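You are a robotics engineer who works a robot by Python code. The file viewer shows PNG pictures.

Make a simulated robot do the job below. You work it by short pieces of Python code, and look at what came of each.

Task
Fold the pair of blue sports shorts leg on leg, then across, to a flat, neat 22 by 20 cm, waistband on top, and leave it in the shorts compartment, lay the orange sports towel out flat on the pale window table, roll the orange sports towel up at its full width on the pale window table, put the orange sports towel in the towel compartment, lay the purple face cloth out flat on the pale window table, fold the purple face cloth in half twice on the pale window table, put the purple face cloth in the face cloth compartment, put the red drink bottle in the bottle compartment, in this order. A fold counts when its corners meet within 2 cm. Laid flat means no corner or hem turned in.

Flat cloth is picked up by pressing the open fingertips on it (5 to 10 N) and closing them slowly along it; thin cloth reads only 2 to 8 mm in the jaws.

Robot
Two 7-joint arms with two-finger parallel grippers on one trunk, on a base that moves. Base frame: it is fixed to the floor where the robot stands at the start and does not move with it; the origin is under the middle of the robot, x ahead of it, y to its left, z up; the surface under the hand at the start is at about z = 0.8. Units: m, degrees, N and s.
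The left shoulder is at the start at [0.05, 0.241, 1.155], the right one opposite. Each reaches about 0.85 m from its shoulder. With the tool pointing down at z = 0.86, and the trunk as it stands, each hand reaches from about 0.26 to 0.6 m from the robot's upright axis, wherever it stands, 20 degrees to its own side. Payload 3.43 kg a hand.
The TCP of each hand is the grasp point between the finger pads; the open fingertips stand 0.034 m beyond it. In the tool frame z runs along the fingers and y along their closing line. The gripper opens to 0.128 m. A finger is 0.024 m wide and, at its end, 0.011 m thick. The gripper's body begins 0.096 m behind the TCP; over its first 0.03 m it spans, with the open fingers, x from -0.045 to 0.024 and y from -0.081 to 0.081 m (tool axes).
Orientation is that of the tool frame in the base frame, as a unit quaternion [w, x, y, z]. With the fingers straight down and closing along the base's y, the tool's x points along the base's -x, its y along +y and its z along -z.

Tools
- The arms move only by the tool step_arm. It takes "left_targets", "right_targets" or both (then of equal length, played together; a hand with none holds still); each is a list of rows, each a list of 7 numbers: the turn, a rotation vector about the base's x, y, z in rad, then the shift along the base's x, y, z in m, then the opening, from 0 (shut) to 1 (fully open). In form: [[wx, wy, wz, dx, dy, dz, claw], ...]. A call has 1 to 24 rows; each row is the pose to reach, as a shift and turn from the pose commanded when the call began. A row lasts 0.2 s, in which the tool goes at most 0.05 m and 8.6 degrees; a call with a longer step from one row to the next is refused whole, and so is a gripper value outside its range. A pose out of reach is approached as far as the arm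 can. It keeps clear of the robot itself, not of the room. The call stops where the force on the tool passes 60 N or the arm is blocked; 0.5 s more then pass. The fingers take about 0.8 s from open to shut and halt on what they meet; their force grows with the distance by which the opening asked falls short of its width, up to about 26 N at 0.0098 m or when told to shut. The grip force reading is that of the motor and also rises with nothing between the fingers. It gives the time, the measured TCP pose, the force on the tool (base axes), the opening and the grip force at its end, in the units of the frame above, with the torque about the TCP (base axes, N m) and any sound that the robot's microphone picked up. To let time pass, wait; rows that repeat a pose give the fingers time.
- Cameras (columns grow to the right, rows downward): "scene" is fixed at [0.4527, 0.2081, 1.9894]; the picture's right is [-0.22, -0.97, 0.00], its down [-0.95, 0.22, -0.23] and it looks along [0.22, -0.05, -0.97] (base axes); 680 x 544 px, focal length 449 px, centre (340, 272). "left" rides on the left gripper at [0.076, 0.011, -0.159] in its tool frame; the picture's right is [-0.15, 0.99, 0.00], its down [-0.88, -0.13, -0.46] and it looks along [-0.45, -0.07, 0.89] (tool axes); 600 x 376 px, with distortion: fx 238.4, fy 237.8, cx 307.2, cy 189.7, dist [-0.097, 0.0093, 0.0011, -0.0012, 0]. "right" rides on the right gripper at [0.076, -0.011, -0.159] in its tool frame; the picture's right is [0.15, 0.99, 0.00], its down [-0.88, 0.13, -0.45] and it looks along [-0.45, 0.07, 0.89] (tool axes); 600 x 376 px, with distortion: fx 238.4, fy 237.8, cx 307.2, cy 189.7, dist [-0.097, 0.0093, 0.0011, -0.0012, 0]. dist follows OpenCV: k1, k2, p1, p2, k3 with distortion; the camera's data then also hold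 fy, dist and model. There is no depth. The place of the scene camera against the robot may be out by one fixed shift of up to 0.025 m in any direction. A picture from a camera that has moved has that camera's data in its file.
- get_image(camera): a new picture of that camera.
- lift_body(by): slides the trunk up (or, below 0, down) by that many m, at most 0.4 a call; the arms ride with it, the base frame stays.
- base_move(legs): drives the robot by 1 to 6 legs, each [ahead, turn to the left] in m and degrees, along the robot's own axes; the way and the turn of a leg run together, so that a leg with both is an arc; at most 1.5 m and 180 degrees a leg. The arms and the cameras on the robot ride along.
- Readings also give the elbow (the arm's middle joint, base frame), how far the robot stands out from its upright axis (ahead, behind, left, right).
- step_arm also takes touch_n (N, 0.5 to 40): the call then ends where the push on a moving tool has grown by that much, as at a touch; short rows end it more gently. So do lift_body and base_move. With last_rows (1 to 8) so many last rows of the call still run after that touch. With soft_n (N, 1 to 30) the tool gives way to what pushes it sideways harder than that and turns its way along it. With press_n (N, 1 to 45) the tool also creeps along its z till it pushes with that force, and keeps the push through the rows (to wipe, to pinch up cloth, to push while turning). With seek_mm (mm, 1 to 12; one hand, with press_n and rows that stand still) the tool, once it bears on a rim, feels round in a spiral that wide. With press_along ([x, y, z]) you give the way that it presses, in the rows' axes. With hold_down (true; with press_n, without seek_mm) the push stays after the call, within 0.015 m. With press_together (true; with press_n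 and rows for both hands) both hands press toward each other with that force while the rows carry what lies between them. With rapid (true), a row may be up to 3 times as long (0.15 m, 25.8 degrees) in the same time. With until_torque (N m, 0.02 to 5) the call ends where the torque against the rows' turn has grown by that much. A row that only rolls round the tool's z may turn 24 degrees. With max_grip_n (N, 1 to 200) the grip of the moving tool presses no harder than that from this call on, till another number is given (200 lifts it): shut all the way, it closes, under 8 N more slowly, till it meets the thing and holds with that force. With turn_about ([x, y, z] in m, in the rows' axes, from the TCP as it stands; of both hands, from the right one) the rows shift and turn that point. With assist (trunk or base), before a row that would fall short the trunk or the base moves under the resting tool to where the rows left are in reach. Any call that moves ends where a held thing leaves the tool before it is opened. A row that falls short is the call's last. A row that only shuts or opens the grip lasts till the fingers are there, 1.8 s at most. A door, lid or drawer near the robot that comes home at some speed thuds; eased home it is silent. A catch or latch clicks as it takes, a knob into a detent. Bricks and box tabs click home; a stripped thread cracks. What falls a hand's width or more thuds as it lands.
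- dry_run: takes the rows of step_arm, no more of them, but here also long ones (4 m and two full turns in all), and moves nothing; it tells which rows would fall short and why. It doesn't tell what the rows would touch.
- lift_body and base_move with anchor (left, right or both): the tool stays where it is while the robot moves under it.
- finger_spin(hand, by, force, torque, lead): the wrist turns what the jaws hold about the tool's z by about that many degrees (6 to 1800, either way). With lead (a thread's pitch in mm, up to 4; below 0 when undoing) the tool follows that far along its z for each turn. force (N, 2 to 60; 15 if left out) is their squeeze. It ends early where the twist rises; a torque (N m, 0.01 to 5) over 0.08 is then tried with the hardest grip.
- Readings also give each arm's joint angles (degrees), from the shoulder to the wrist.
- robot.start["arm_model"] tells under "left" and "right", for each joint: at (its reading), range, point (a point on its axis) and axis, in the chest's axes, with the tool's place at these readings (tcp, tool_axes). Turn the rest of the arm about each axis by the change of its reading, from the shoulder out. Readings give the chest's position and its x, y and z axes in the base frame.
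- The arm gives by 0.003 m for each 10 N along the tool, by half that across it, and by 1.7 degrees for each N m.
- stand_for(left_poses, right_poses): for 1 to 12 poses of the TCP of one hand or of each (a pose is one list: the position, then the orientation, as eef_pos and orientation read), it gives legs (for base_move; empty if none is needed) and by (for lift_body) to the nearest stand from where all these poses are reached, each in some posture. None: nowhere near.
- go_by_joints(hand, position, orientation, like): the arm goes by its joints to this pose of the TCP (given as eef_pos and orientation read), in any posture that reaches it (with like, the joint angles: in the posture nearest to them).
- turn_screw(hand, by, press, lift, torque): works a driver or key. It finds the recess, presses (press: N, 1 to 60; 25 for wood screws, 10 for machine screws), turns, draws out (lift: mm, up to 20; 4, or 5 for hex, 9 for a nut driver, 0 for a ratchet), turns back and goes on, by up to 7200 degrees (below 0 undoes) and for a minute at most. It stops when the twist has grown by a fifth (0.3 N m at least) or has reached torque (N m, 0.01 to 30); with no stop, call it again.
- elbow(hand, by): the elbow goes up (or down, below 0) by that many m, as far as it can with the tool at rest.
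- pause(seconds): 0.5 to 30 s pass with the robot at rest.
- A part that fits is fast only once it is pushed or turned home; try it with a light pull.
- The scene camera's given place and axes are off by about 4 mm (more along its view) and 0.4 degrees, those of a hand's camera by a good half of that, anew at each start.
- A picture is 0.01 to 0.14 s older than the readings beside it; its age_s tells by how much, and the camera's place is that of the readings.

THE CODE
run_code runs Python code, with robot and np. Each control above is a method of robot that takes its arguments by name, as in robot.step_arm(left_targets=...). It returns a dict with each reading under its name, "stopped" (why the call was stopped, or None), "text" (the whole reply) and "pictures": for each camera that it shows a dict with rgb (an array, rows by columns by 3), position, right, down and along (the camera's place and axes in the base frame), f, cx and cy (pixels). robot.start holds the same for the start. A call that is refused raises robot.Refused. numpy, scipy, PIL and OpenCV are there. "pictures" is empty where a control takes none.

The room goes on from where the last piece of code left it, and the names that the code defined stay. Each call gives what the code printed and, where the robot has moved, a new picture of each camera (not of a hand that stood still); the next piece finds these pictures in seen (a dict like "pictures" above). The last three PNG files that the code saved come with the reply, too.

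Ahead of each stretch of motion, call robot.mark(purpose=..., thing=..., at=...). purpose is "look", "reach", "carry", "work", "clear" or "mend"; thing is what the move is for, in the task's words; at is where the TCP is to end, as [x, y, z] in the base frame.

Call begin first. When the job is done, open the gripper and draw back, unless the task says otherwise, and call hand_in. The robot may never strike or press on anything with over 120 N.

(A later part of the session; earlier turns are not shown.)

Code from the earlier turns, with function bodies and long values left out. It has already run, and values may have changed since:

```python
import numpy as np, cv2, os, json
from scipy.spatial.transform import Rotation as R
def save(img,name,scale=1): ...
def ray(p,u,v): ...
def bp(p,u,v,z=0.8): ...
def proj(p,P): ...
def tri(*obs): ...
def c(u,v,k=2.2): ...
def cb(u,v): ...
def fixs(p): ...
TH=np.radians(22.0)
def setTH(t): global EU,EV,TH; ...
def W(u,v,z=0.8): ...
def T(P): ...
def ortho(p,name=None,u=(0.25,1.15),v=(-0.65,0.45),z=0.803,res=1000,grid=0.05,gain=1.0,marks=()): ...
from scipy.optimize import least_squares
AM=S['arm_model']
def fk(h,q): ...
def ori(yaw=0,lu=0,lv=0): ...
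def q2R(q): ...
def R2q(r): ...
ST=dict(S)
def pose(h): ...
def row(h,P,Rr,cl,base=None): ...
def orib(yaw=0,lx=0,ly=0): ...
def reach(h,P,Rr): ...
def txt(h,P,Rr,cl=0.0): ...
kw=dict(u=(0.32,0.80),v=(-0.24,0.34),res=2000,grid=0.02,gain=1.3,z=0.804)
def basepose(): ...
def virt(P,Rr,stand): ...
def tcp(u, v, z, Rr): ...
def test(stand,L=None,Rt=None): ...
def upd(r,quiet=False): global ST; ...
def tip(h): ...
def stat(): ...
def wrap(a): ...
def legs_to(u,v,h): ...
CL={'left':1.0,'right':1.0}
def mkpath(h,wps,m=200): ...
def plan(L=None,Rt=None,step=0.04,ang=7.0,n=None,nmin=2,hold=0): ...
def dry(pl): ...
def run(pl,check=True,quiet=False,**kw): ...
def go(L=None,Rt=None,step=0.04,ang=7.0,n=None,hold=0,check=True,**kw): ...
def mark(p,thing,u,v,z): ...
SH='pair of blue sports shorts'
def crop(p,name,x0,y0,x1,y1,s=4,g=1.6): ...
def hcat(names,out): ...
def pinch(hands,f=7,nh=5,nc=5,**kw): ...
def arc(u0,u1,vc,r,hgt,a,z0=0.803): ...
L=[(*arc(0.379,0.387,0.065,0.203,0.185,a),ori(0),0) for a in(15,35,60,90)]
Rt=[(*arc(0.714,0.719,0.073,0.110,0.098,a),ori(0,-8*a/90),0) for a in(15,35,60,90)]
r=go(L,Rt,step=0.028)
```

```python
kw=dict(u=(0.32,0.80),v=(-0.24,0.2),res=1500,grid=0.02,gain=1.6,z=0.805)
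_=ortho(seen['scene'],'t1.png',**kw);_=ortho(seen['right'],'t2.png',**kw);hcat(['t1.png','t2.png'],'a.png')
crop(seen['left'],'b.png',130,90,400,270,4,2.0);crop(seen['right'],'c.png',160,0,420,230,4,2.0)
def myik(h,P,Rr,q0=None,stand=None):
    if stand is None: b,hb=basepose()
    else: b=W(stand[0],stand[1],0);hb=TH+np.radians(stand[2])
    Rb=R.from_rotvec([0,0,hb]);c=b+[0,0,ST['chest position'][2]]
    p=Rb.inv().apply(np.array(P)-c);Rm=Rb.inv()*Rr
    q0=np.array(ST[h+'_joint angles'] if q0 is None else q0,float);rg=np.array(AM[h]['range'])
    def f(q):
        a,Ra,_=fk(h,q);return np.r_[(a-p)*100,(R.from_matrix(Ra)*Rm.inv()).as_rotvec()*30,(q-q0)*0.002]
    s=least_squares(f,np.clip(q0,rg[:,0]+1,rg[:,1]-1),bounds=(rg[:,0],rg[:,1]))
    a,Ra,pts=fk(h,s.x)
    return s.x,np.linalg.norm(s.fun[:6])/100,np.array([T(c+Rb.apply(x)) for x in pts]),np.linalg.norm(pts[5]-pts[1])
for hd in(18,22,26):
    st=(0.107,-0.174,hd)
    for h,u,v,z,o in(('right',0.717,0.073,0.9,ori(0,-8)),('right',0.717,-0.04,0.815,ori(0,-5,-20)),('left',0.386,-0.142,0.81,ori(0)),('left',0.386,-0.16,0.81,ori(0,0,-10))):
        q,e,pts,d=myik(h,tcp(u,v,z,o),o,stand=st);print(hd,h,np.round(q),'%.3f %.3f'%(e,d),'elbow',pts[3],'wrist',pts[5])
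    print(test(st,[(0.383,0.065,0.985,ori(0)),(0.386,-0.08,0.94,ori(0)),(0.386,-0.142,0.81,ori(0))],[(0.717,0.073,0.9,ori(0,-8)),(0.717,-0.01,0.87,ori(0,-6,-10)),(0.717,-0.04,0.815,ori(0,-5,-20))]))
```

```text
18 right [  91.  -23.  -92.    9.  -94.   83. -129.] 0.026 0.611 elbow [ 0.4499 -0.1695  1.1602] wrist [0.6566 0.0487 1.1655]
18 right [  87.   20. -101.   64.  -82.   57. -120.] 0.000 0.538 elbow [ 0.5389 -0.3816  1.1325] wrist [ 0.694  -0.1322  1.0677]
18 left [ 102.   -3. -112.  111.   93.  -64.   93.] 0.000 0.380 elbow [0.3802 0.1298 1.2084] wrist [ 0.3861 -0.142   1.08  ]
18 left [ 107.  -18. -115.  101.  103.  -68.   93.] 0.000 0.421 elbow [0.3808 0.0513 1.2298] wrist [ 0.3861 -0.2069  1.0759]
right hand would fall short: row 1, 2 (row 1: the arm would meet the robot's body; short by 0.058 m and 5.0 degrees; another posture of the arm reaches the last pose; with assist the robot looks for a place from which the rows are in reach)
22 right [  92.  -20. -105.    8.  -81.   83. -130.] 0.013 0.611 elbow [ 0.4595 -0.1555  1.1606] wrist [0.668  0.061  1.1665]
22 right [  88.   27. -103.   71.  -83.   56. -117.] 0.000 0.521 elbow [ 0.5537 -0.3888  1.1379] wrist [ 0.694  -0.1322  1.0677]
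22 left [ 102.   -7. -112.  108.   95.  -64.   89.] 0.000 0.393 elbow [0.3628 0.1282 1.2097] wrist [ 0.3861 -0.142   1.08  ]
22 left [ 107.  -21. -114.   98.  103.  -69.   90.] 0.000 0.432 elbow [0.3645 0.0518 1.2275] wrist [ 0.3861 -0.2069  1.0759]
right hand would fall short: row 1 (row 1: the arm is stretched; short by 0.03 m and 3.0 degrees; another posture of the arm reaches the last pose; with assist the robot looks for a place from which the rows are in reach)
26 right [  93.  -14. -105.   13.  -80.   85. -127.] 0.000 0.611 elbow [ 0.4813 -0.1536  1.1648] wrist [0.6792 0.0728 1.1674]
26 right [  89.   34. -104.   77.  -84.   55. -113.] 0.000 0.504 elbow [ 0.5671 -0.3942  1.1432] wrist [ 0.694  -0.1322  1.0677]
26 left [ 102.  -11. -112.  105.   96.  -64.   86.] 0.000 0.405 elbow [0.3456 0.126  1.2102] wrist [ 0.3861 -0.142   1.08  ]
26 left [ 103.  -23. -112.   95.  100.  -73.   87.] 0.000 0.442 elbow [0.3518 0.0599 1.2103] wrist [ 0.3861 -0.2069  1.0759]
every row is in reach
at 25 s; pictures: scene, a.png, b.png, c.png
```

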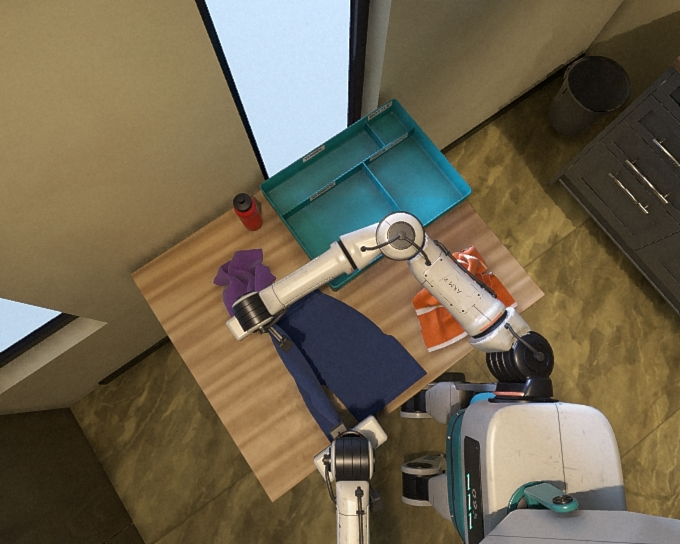

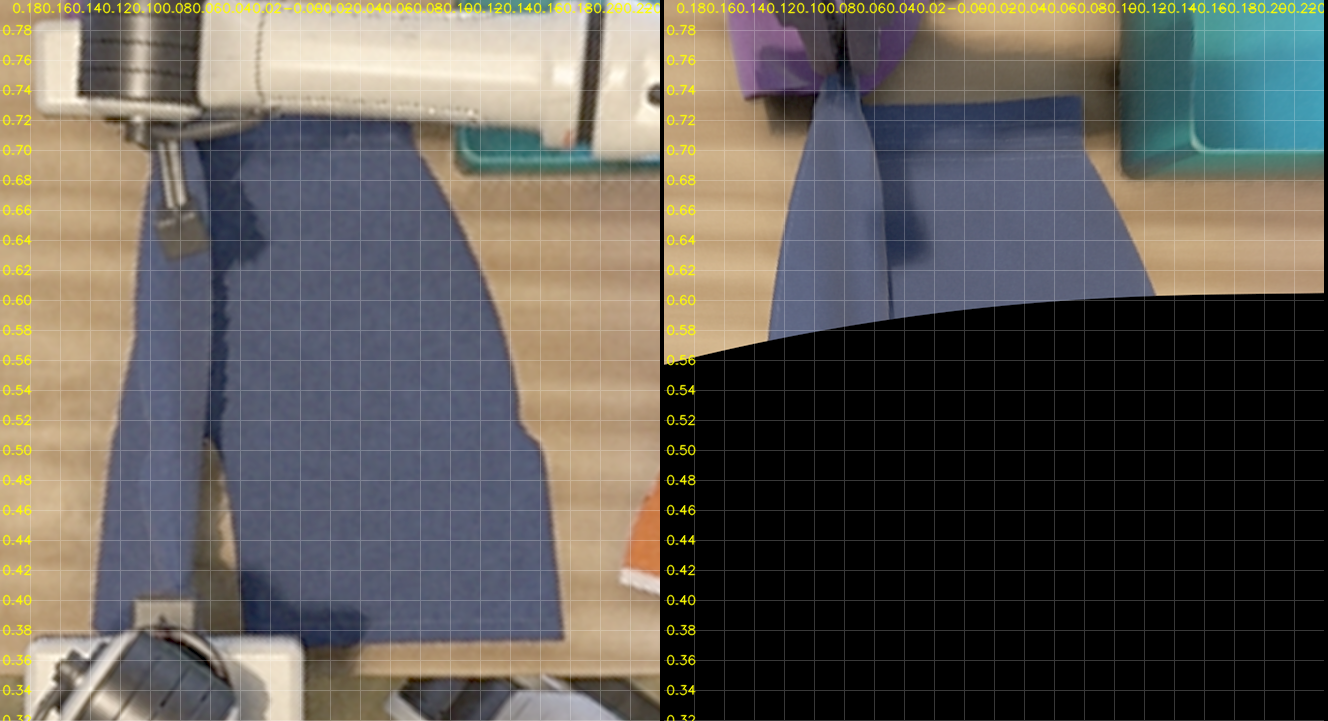

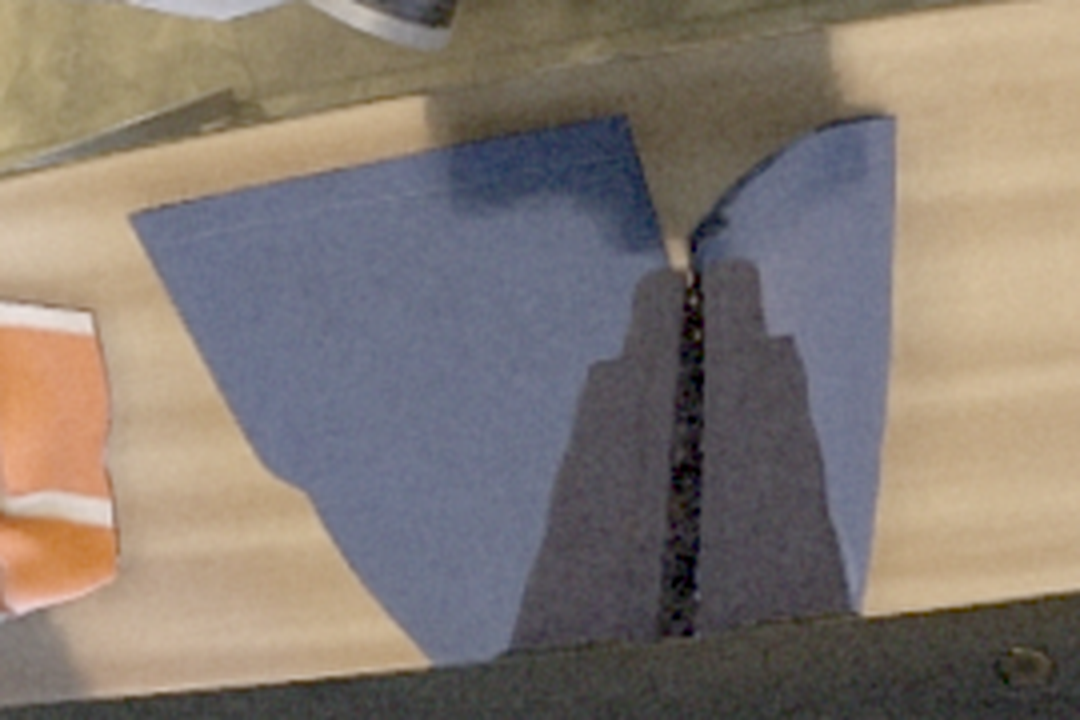

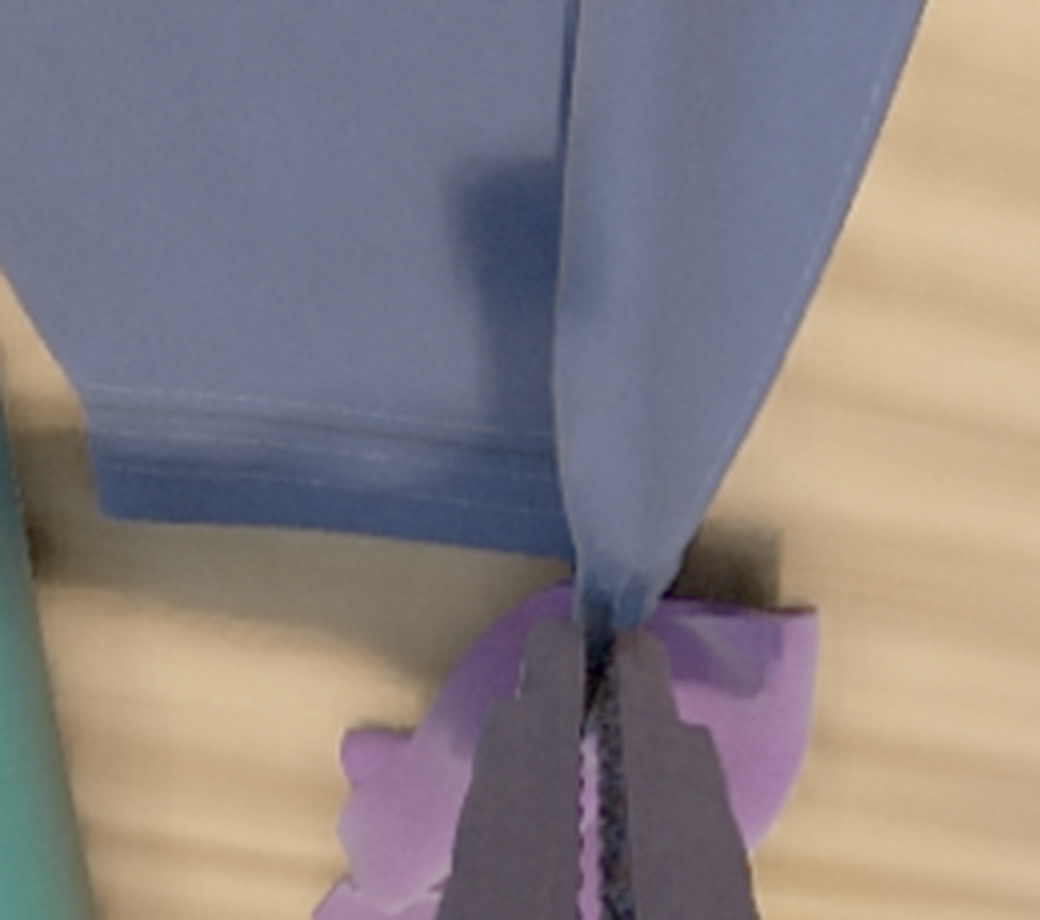

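```python
mark('work',SH,0.718,-0.04,0.85)
r=upd(robot.base_move(legs=[[0,-24]],anchor='both'))
L=[(*arc(0.379,0.388,0.062,0.198,0.180,a,0.812),ori(0),0) for a in(115,140,160,175)]
Rt=[(*arc(0.714,0.718,0.073,0.108,0.090,a,0.815),ori(0,-8+6*(a-90)/90,-20*(a-90)/90),0) for a in(115,140,160,175)]
print(L[-1][:3],Rt[-1][:3])
r=go(L,Rt,step=0.028)
```

```text
t=29.5 base [ 0.1095 -0.1756] 29.2 chestz 1.1546
   left tip [0.3856 0.0625 0.9842] gap 0.0027 gf 5.4 F [ 0.   0.6 -1. ] q [ 119   27 -102  114  115  -82   53]
   right tip [0.7199 0.0647 0.8974] gap 0.0048 gf 25.9 F [-1.7 -2.   1.1] q [  96    0 -105   35  -81   82 -116]
(0.38775000000000004, np.float64(-0.13524655022216564), np.float64(0.8276880336945786)) (0.7178888888888889, np.float64(-0.034589027393908525), np.float64(0.8228440168472891))
t=32.4 base [ 0.1095 -0.1756] 29.2 chestz 1.1538
   left tip [ 0.388  -0.1352  0.8278] gap 0.0030 gf 5.7 F [0.2 1.5 0. ] q [ 107  -13 -112  103  102  -62   80]
   right tip [ 0.7179 -0.0345  0.8229] gap 0.0048 gf 26.2 F [-2.5 -0.1  1.6] q [  89   38 -102   76  -82   59 -114]
at 32 s; pictures: scene, right, left
```

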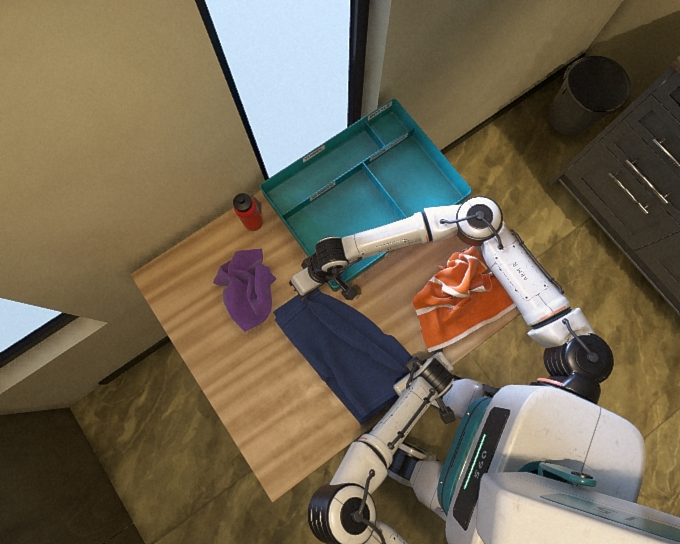

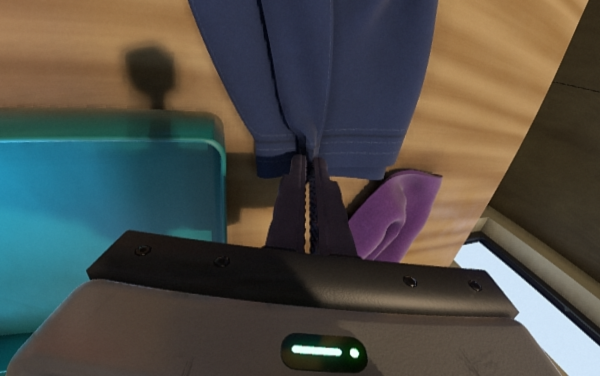

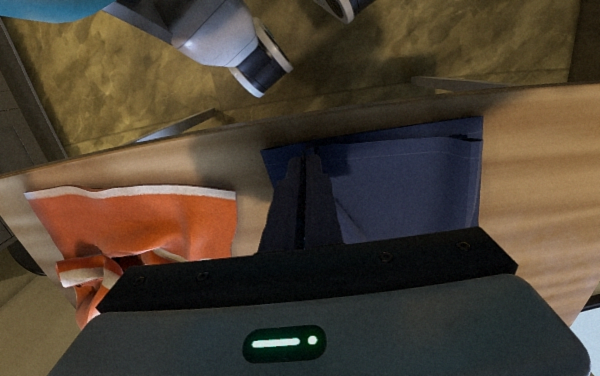

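```python
kw=dict(u=(0.32,0.78),v=(-0.24,0.14),res=2000,grid=0.02,gain=1.8,z=0.807)
_=ortho(seen['scene'],'a.png',**kw)
crop(seen['left'],'b.png',230,90,510,270,4,2.2);crop(seen['right'],'c.png',170,0,460,210,4,2.2)
```

```text
at 32 s; pictures: a.png, b.png, c.png
```

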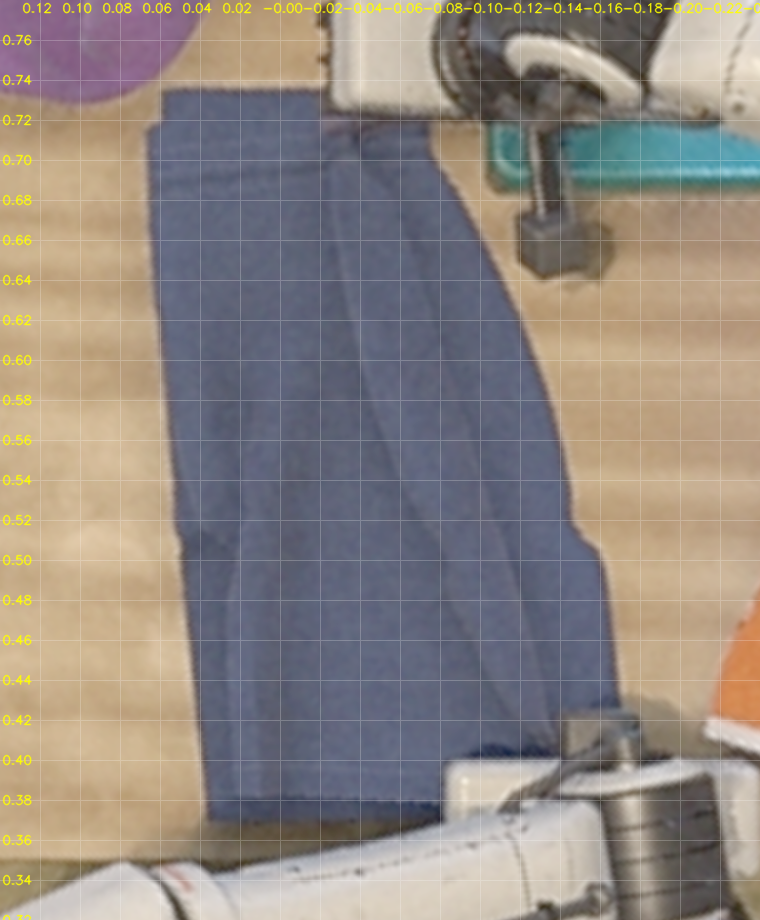

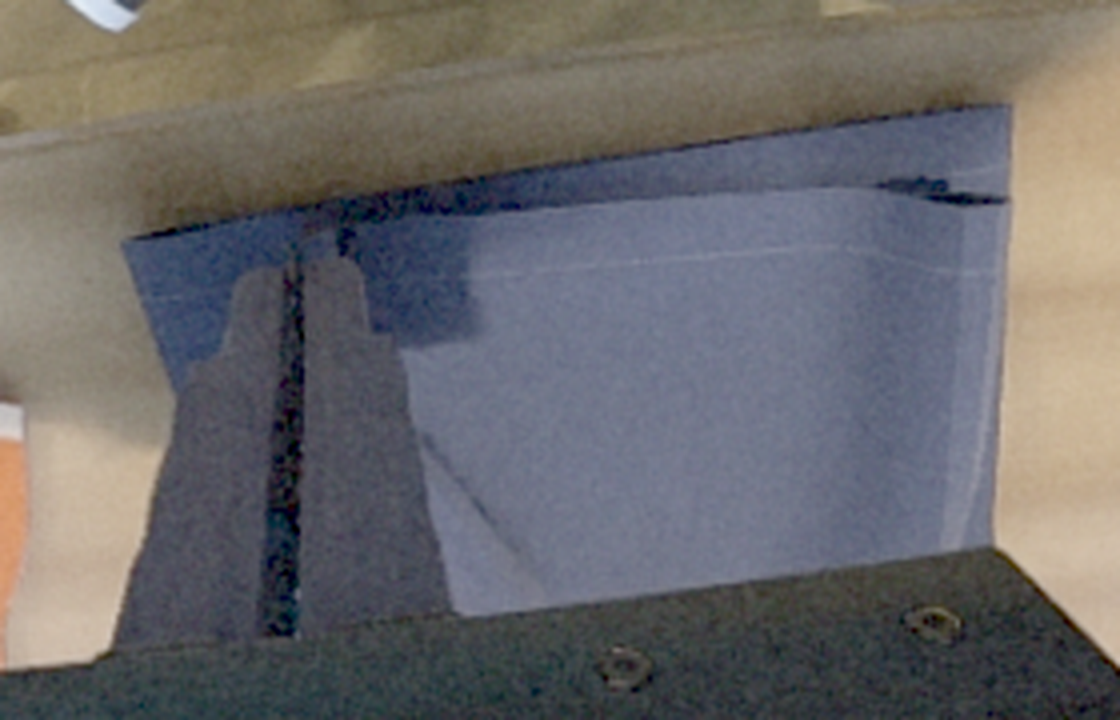

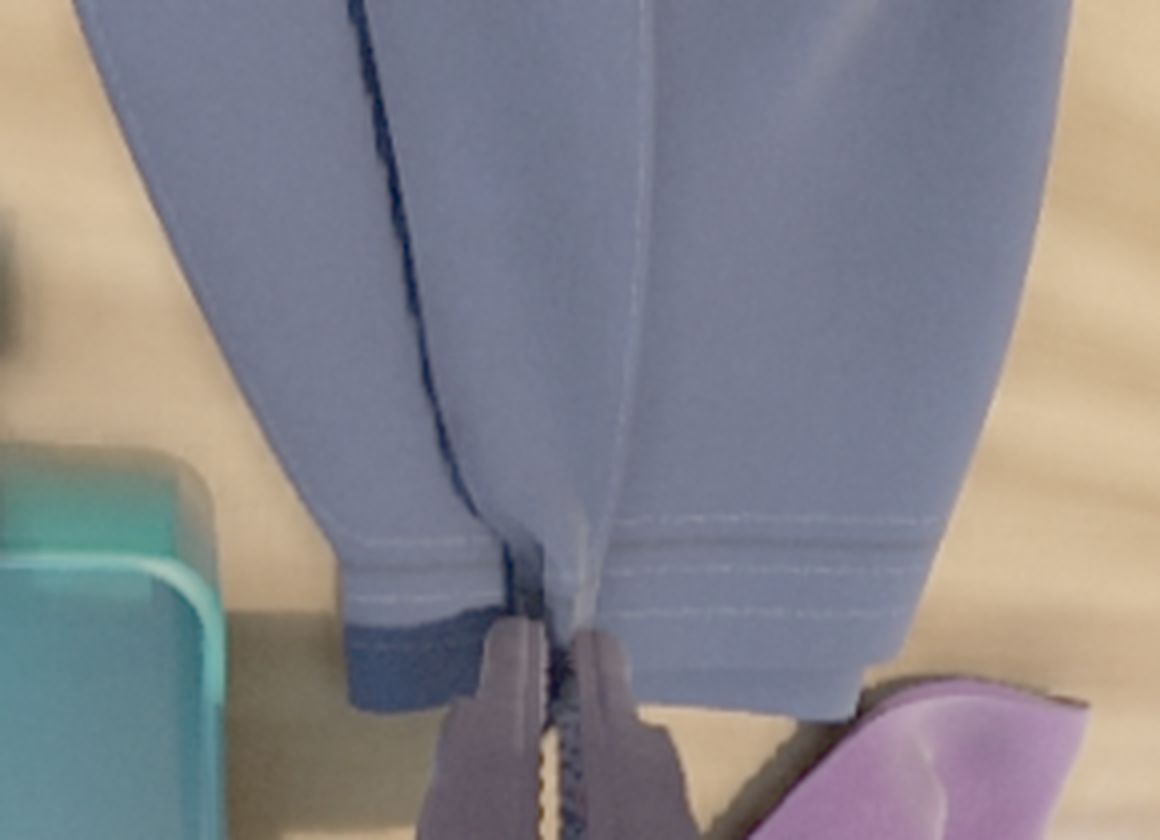

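```python
def grip(n=3,**g):
    rows={}
    for h,w in g.items():
        CL[h]=min(1,w/0.128);rows[h+'_targets']=[[0,0,0,0,0,0,float(CL[h])]]*n
    return upd(robot.step_arm(**rows),quiet=True)
r=go([(0.387,-0.147,0.815,None,0)],[(0.719,-0.040,0.816,None,0)],step=0.01)
mark('clear',SH,0.70,-0.06,0.95)
r=grip(2,left=0.03,right=0.026)
r=go([(0.387,-0.155,0.84,None,None),(0.39,-0.13,0.93,None,None)],[(0.719,-0.05,0.845,None,None),(0.70,-0.10,0.94,None,None)],step=0.03)
```

```text
t=33.4 base [ 0.1095 -0.1756] 29.2 chestz 1.1542
   left tip [ 0.3868 -0.147   0.8155] gap 0.0030 gf 5.3 F [2.3 1.7 0.3] q [ 106  -16 -113  102  102  -61   82]
   right tip [ 0.7183 -0.0401  0.8157] gap 0.0048 gf 25.7 F [-3.5 -0.2  2. ] q [  88   38 -102   77  -83   58 -115]
t=35.9 base [ 0.1095 -0.1756] 29.2 chestz 1.1543
   left tip [ 0.3903 -0.1298  0.9305] gap 0.0300 gf 0.0 F [-0.5  0.2 -1. ] q [ 116   -7 -100  104  113  -72   76]
   right tip [ 0.7001 -0.1005  0.9401] gap 0.0258 gf 0.2 F [-0.2  1.3  0.8] q [ 103   51 -100   91  -77   71 -113]
at 36 s; pictures: scene, right, left
```

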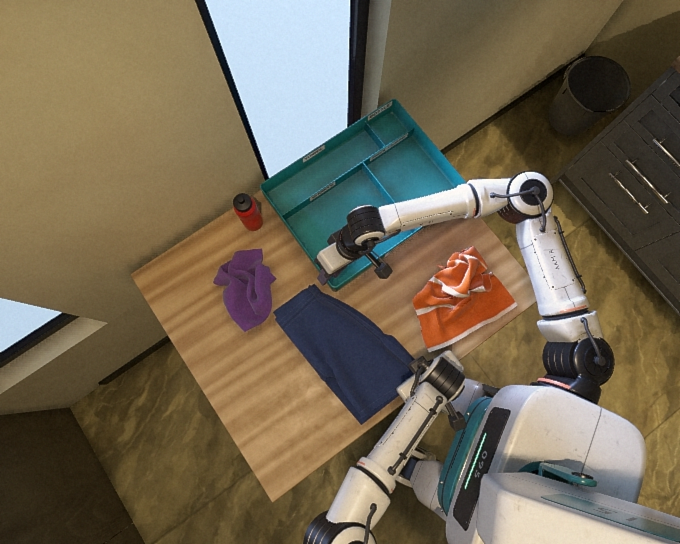

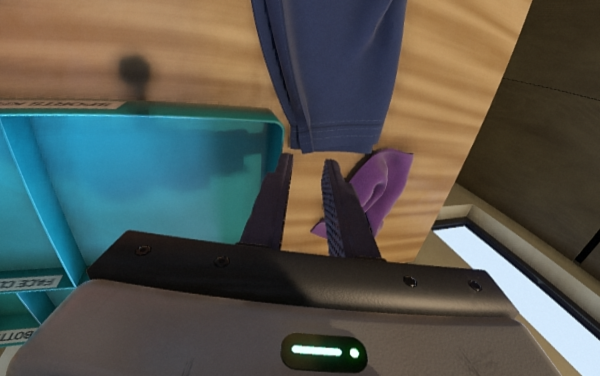

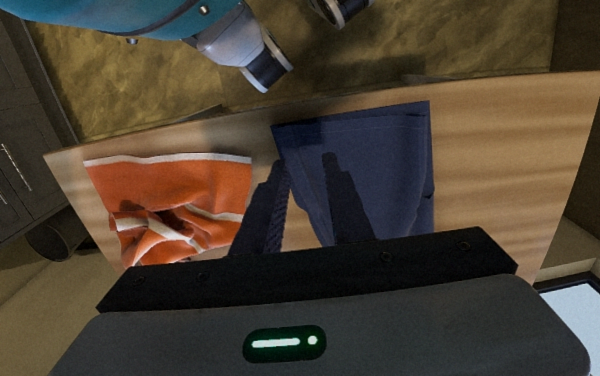

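```python
def enh(im,lo=1,hi=99,sel=None):
    g=im.astype(float);a,b=np.percentile(g if sel is None else g[sel],[lo,hi]);return (255*np.clip((g-a)/(b-a),0,1)).astype(np.uint8)
def bluecon(im,sig=1.0):
    f=cv2.GaussianBlur(im,(0,0),sig).astype(float);m=(f[...,2]>f[...,0]*1.25)&(f[...,2]>f[...,1]*1.15)
    g=f.mean(2);a,b=np.percentile(g[m],[1,99.5]);o=np.clip((g-a)/(b-a),0,1)*255
    out=im.copy();out[m]=np.repeat(o[m][:,None],3,1).astype(np.uint8);return out
A=ortho(seen['scene'],'t1.png',**kw);save(bluecon(A,1.5),'t2.png');hcat(['t1.png','t2.png'],'a.png')
crop(seen['left'],'b.png',240,80,470,260,5,2.2);crop(seen['right'],'c.png',220,0,440,180,5,2.2)
```

```text
at 36 s; pictures: a.png, b.png, c.png
```

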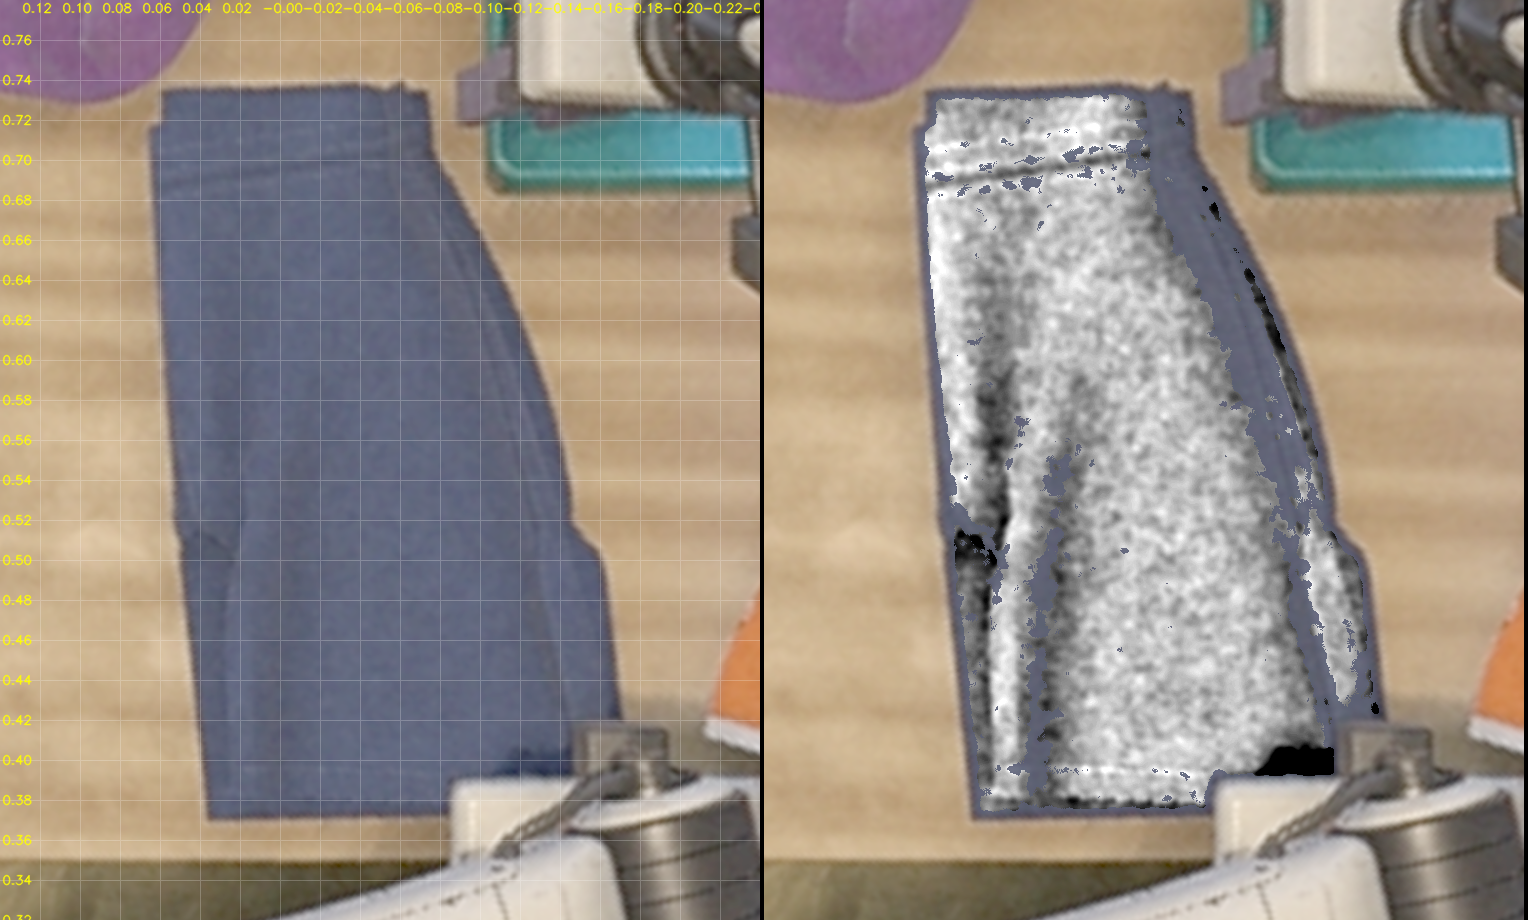

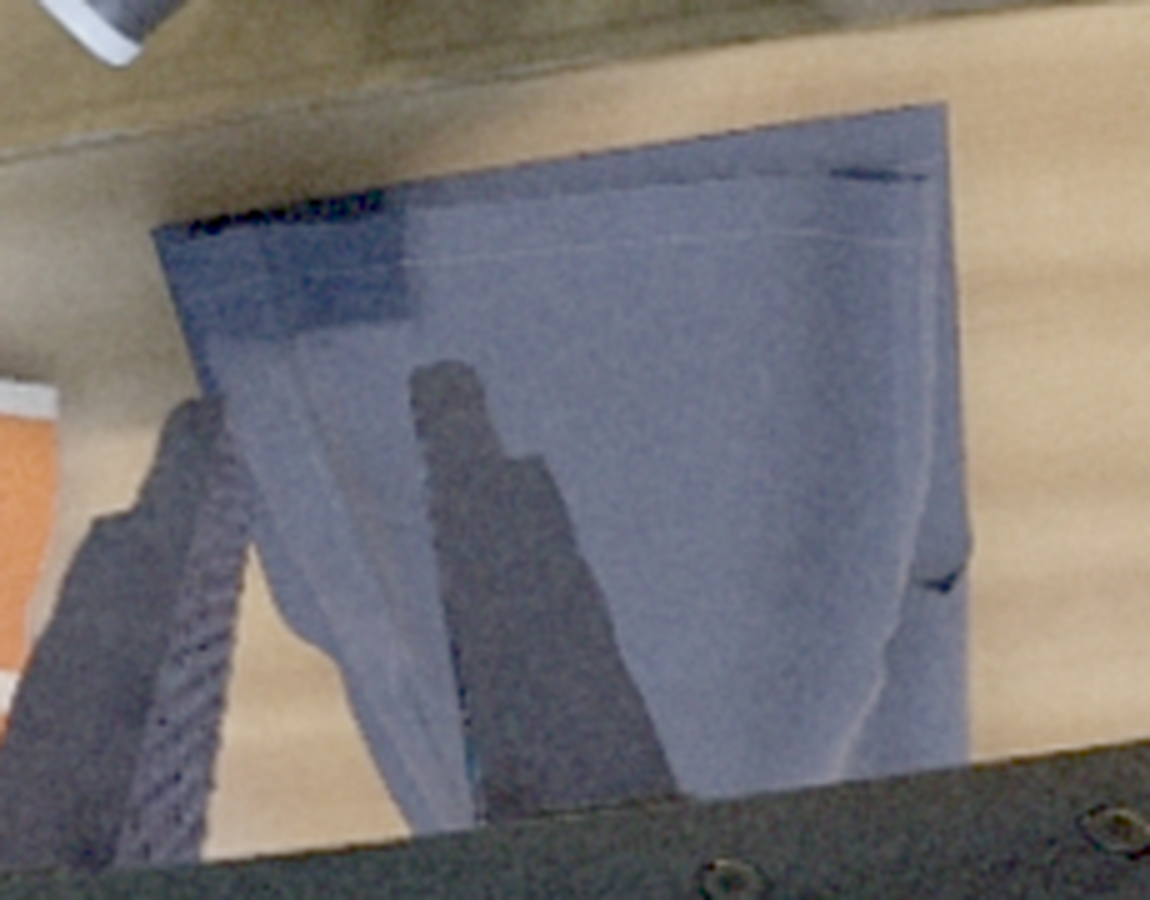

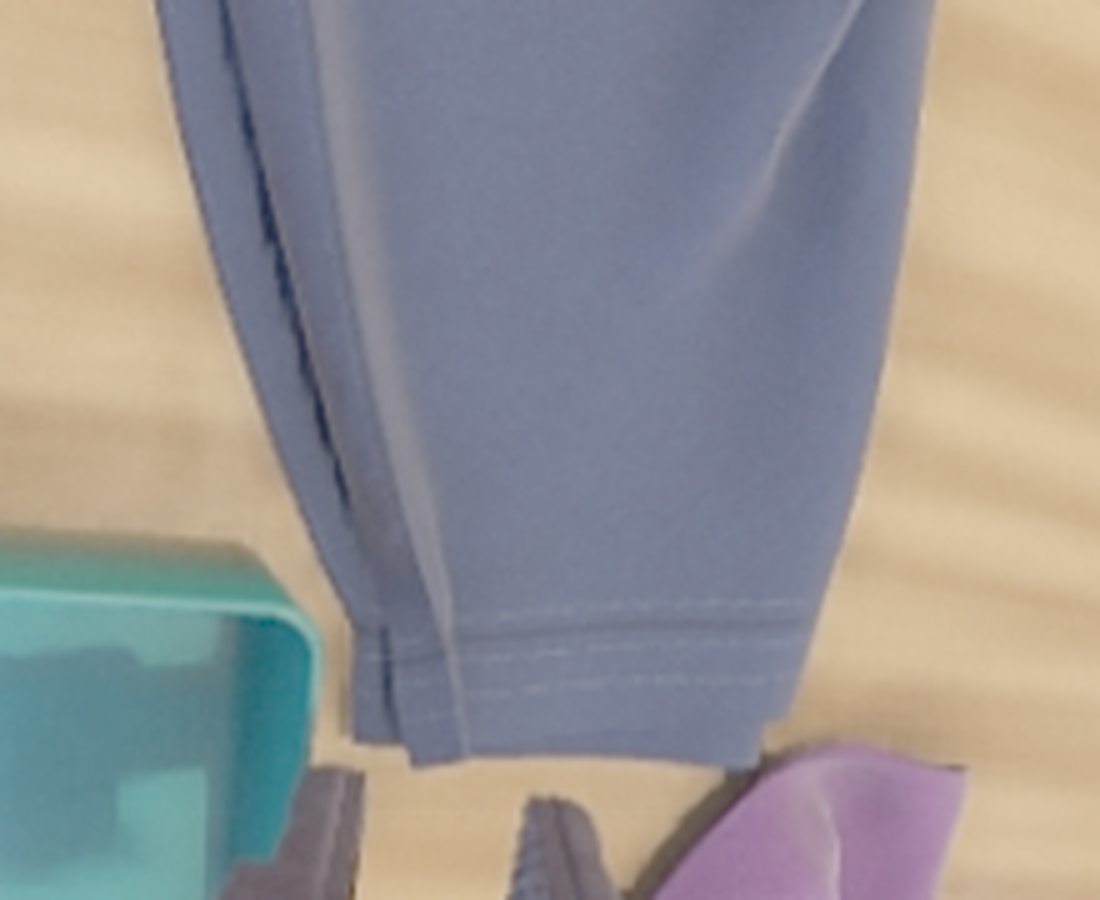

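```python
def avg(cam,n=6):
    ps=[robot.get_image(camera=cam)['pictures'][cam] for _ in range(n)]
    p=dict(ps[-1]);p['rgb']=np.mean([q['rgb'] for q in ps],0).round().astype(np.uint8);return p
P={c_:avg(c_,3) for c_ in('scene','left','right')}
def stretch(im,lo,hi,g=1.0): return (255*np.clip((im.astype(float)-lo)/(hi-lo),0,1)**(1/g)).astype(np.uint8)
def view(p,name,lo=10,hi=110,**k):
    q=dict(p);q['rgb']=stretch(p['rgb'],lo,hi);return ortho(q,name,**k)
k1=dict(u=(0.62,0.76),v=(-0.13,0.0),res=5000,grid=0.02,z=0.81)
view(P['scene'],'t1.png',30,110,**k1);view(P['right'],'t2.png',10,100,**k1);hcat(['t1.png','t2.png'],'a.png')
k1=dict(u=(0.35,0.53),v=(-0.2,-0.07),res=5000,grid=0.02,z=0.81)
view(P['scene'],'t1.png',30,110,**k1);view(P['left'],'t2.png',5,90,**k1);hcat(['t1.png','t2.png'],'b.png')
for c_ in P: print(c_,T(P[c_]['position']))
```

```text
scene [0.4979 0.0181 1.9894]
left [ 0.3145 -0.1189  1.1235]
right [ 0.6153 -0.1728  1.1155]
at 36 s; pictures: a.png, b.png
```

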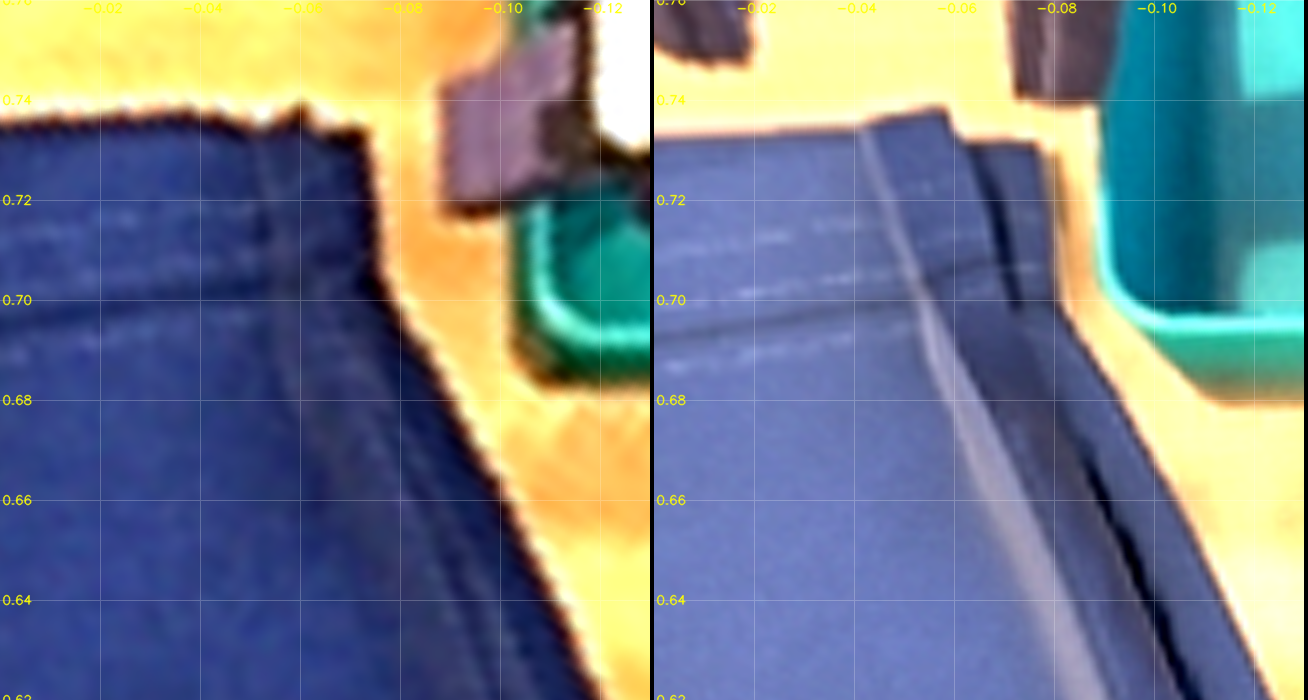

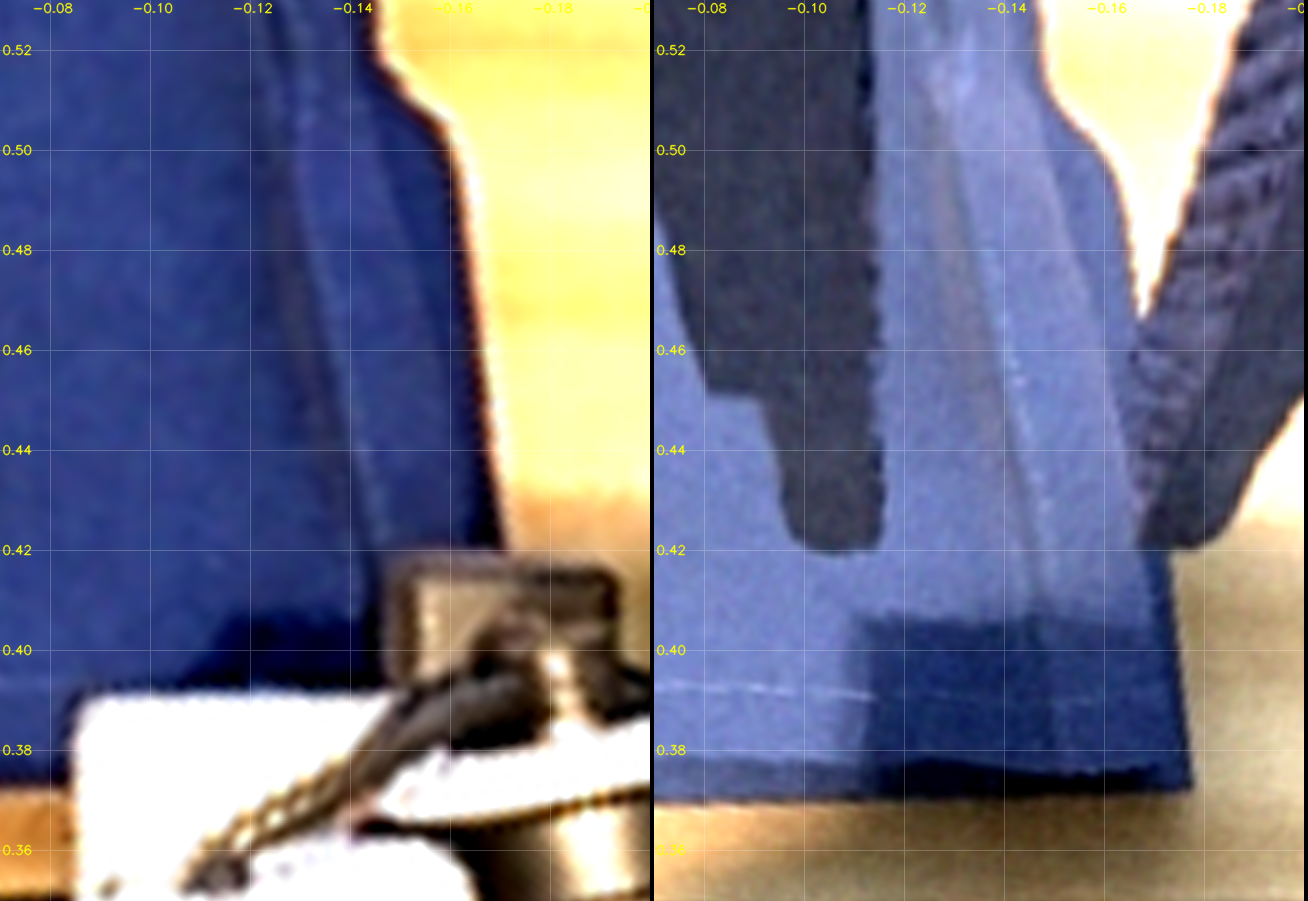

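```python
def stroke(d,f=5,nh=4,n=6,**kw):
    rows={}
    for h,(du,dv) in d.items():
        D=du*EU+dv*EV
        rows[h+'_targets']=[[0,0,0,0,0,0,float(CL[h])]]*nh+[[0,0,0]+[float(x) for x in D*(i+1)/n]+[float(CL[h])] for i in range(n)]
    return upd(robot.step_arm(**rows,press_n=f,**kw))
mark('mend',SH,0.716,-0.062,0.845)
r=go([(0.390,-0.137,0.87,None,0),(0.390,-0.138,0.818,None,0)],[(0.712,-0.045,0.89,ori(0,-6,-5),0),(0.716,-0.040,0.822,ori(0,-4,2),0)],step=0.03)
if r: r=stroke({'left':(-0.002,-0.026),'right':(0,-0.023)})
```

```text
t=37.4 base [ 0.1095 -0.1756] 29.2 chestz 1.1545
   left tip [ 0.3895 -0.1376  0.8175] gap 0.0000 gf 20.0 F [-1.4  0.4  0.9] q [ 106  -14 -113  102  101  -62   81]
   right tip [ 0.7148 -0.0396  0.8219] gap 0.0000 gf 20.4 F [-1.   0.8  1.7] q [  92   21 -108   61  -84   77 -110]
t=39.9 base [ 0.1095 -0.1756] 29.2 chestz 1.1545
   left tip [ 0.3877 -0.1632  0.8051] gap 0.0000 gf 20.0 F [-0.3  2.9  3.1] q [ 104  -19 -113   99  100  -62   83]
   right tip [ 0.7158 -0.0628  0.8128] gap 0.0000 gf 20.2 F [ 0.   1.8 -0.2] q [  92   25 -108   66  -85   75 -109]
at 40 s; pictures: scene, right, left
```

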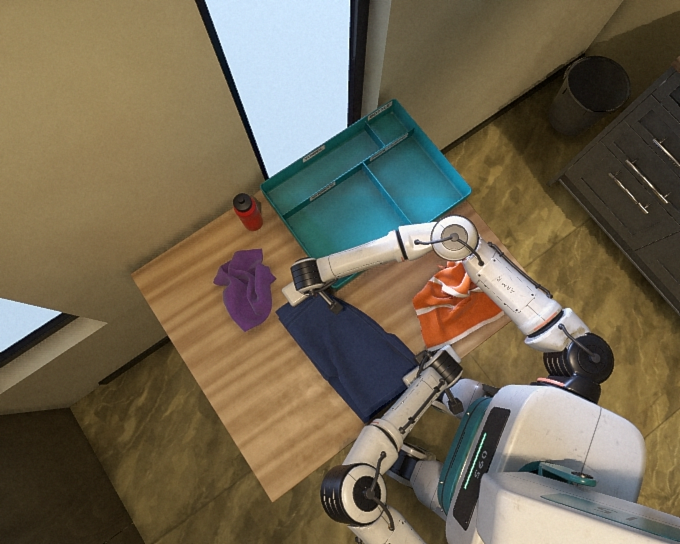

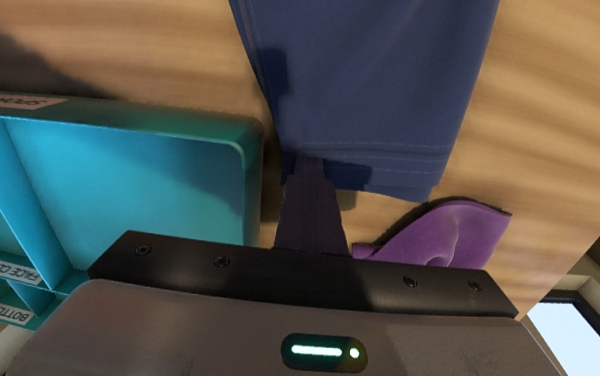

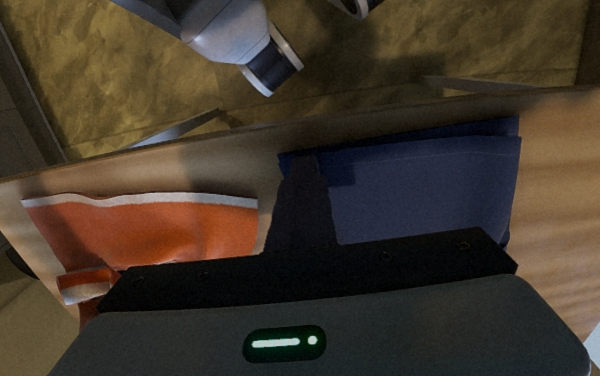

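```python
view(seen['scene'],'a.png',25,120,u=(0.32,0.78),v=(-0.24,0.14),res=2000,grid=0.02,z=0.807)
crop(seen['left'],'b.png',250,100,540,260,4.5,2.2);crop(seen['right'],'c.png',210,0,510,230,4,2.2)
```

```text
at 40 s; pictures: a.png, b.png, c.png
```

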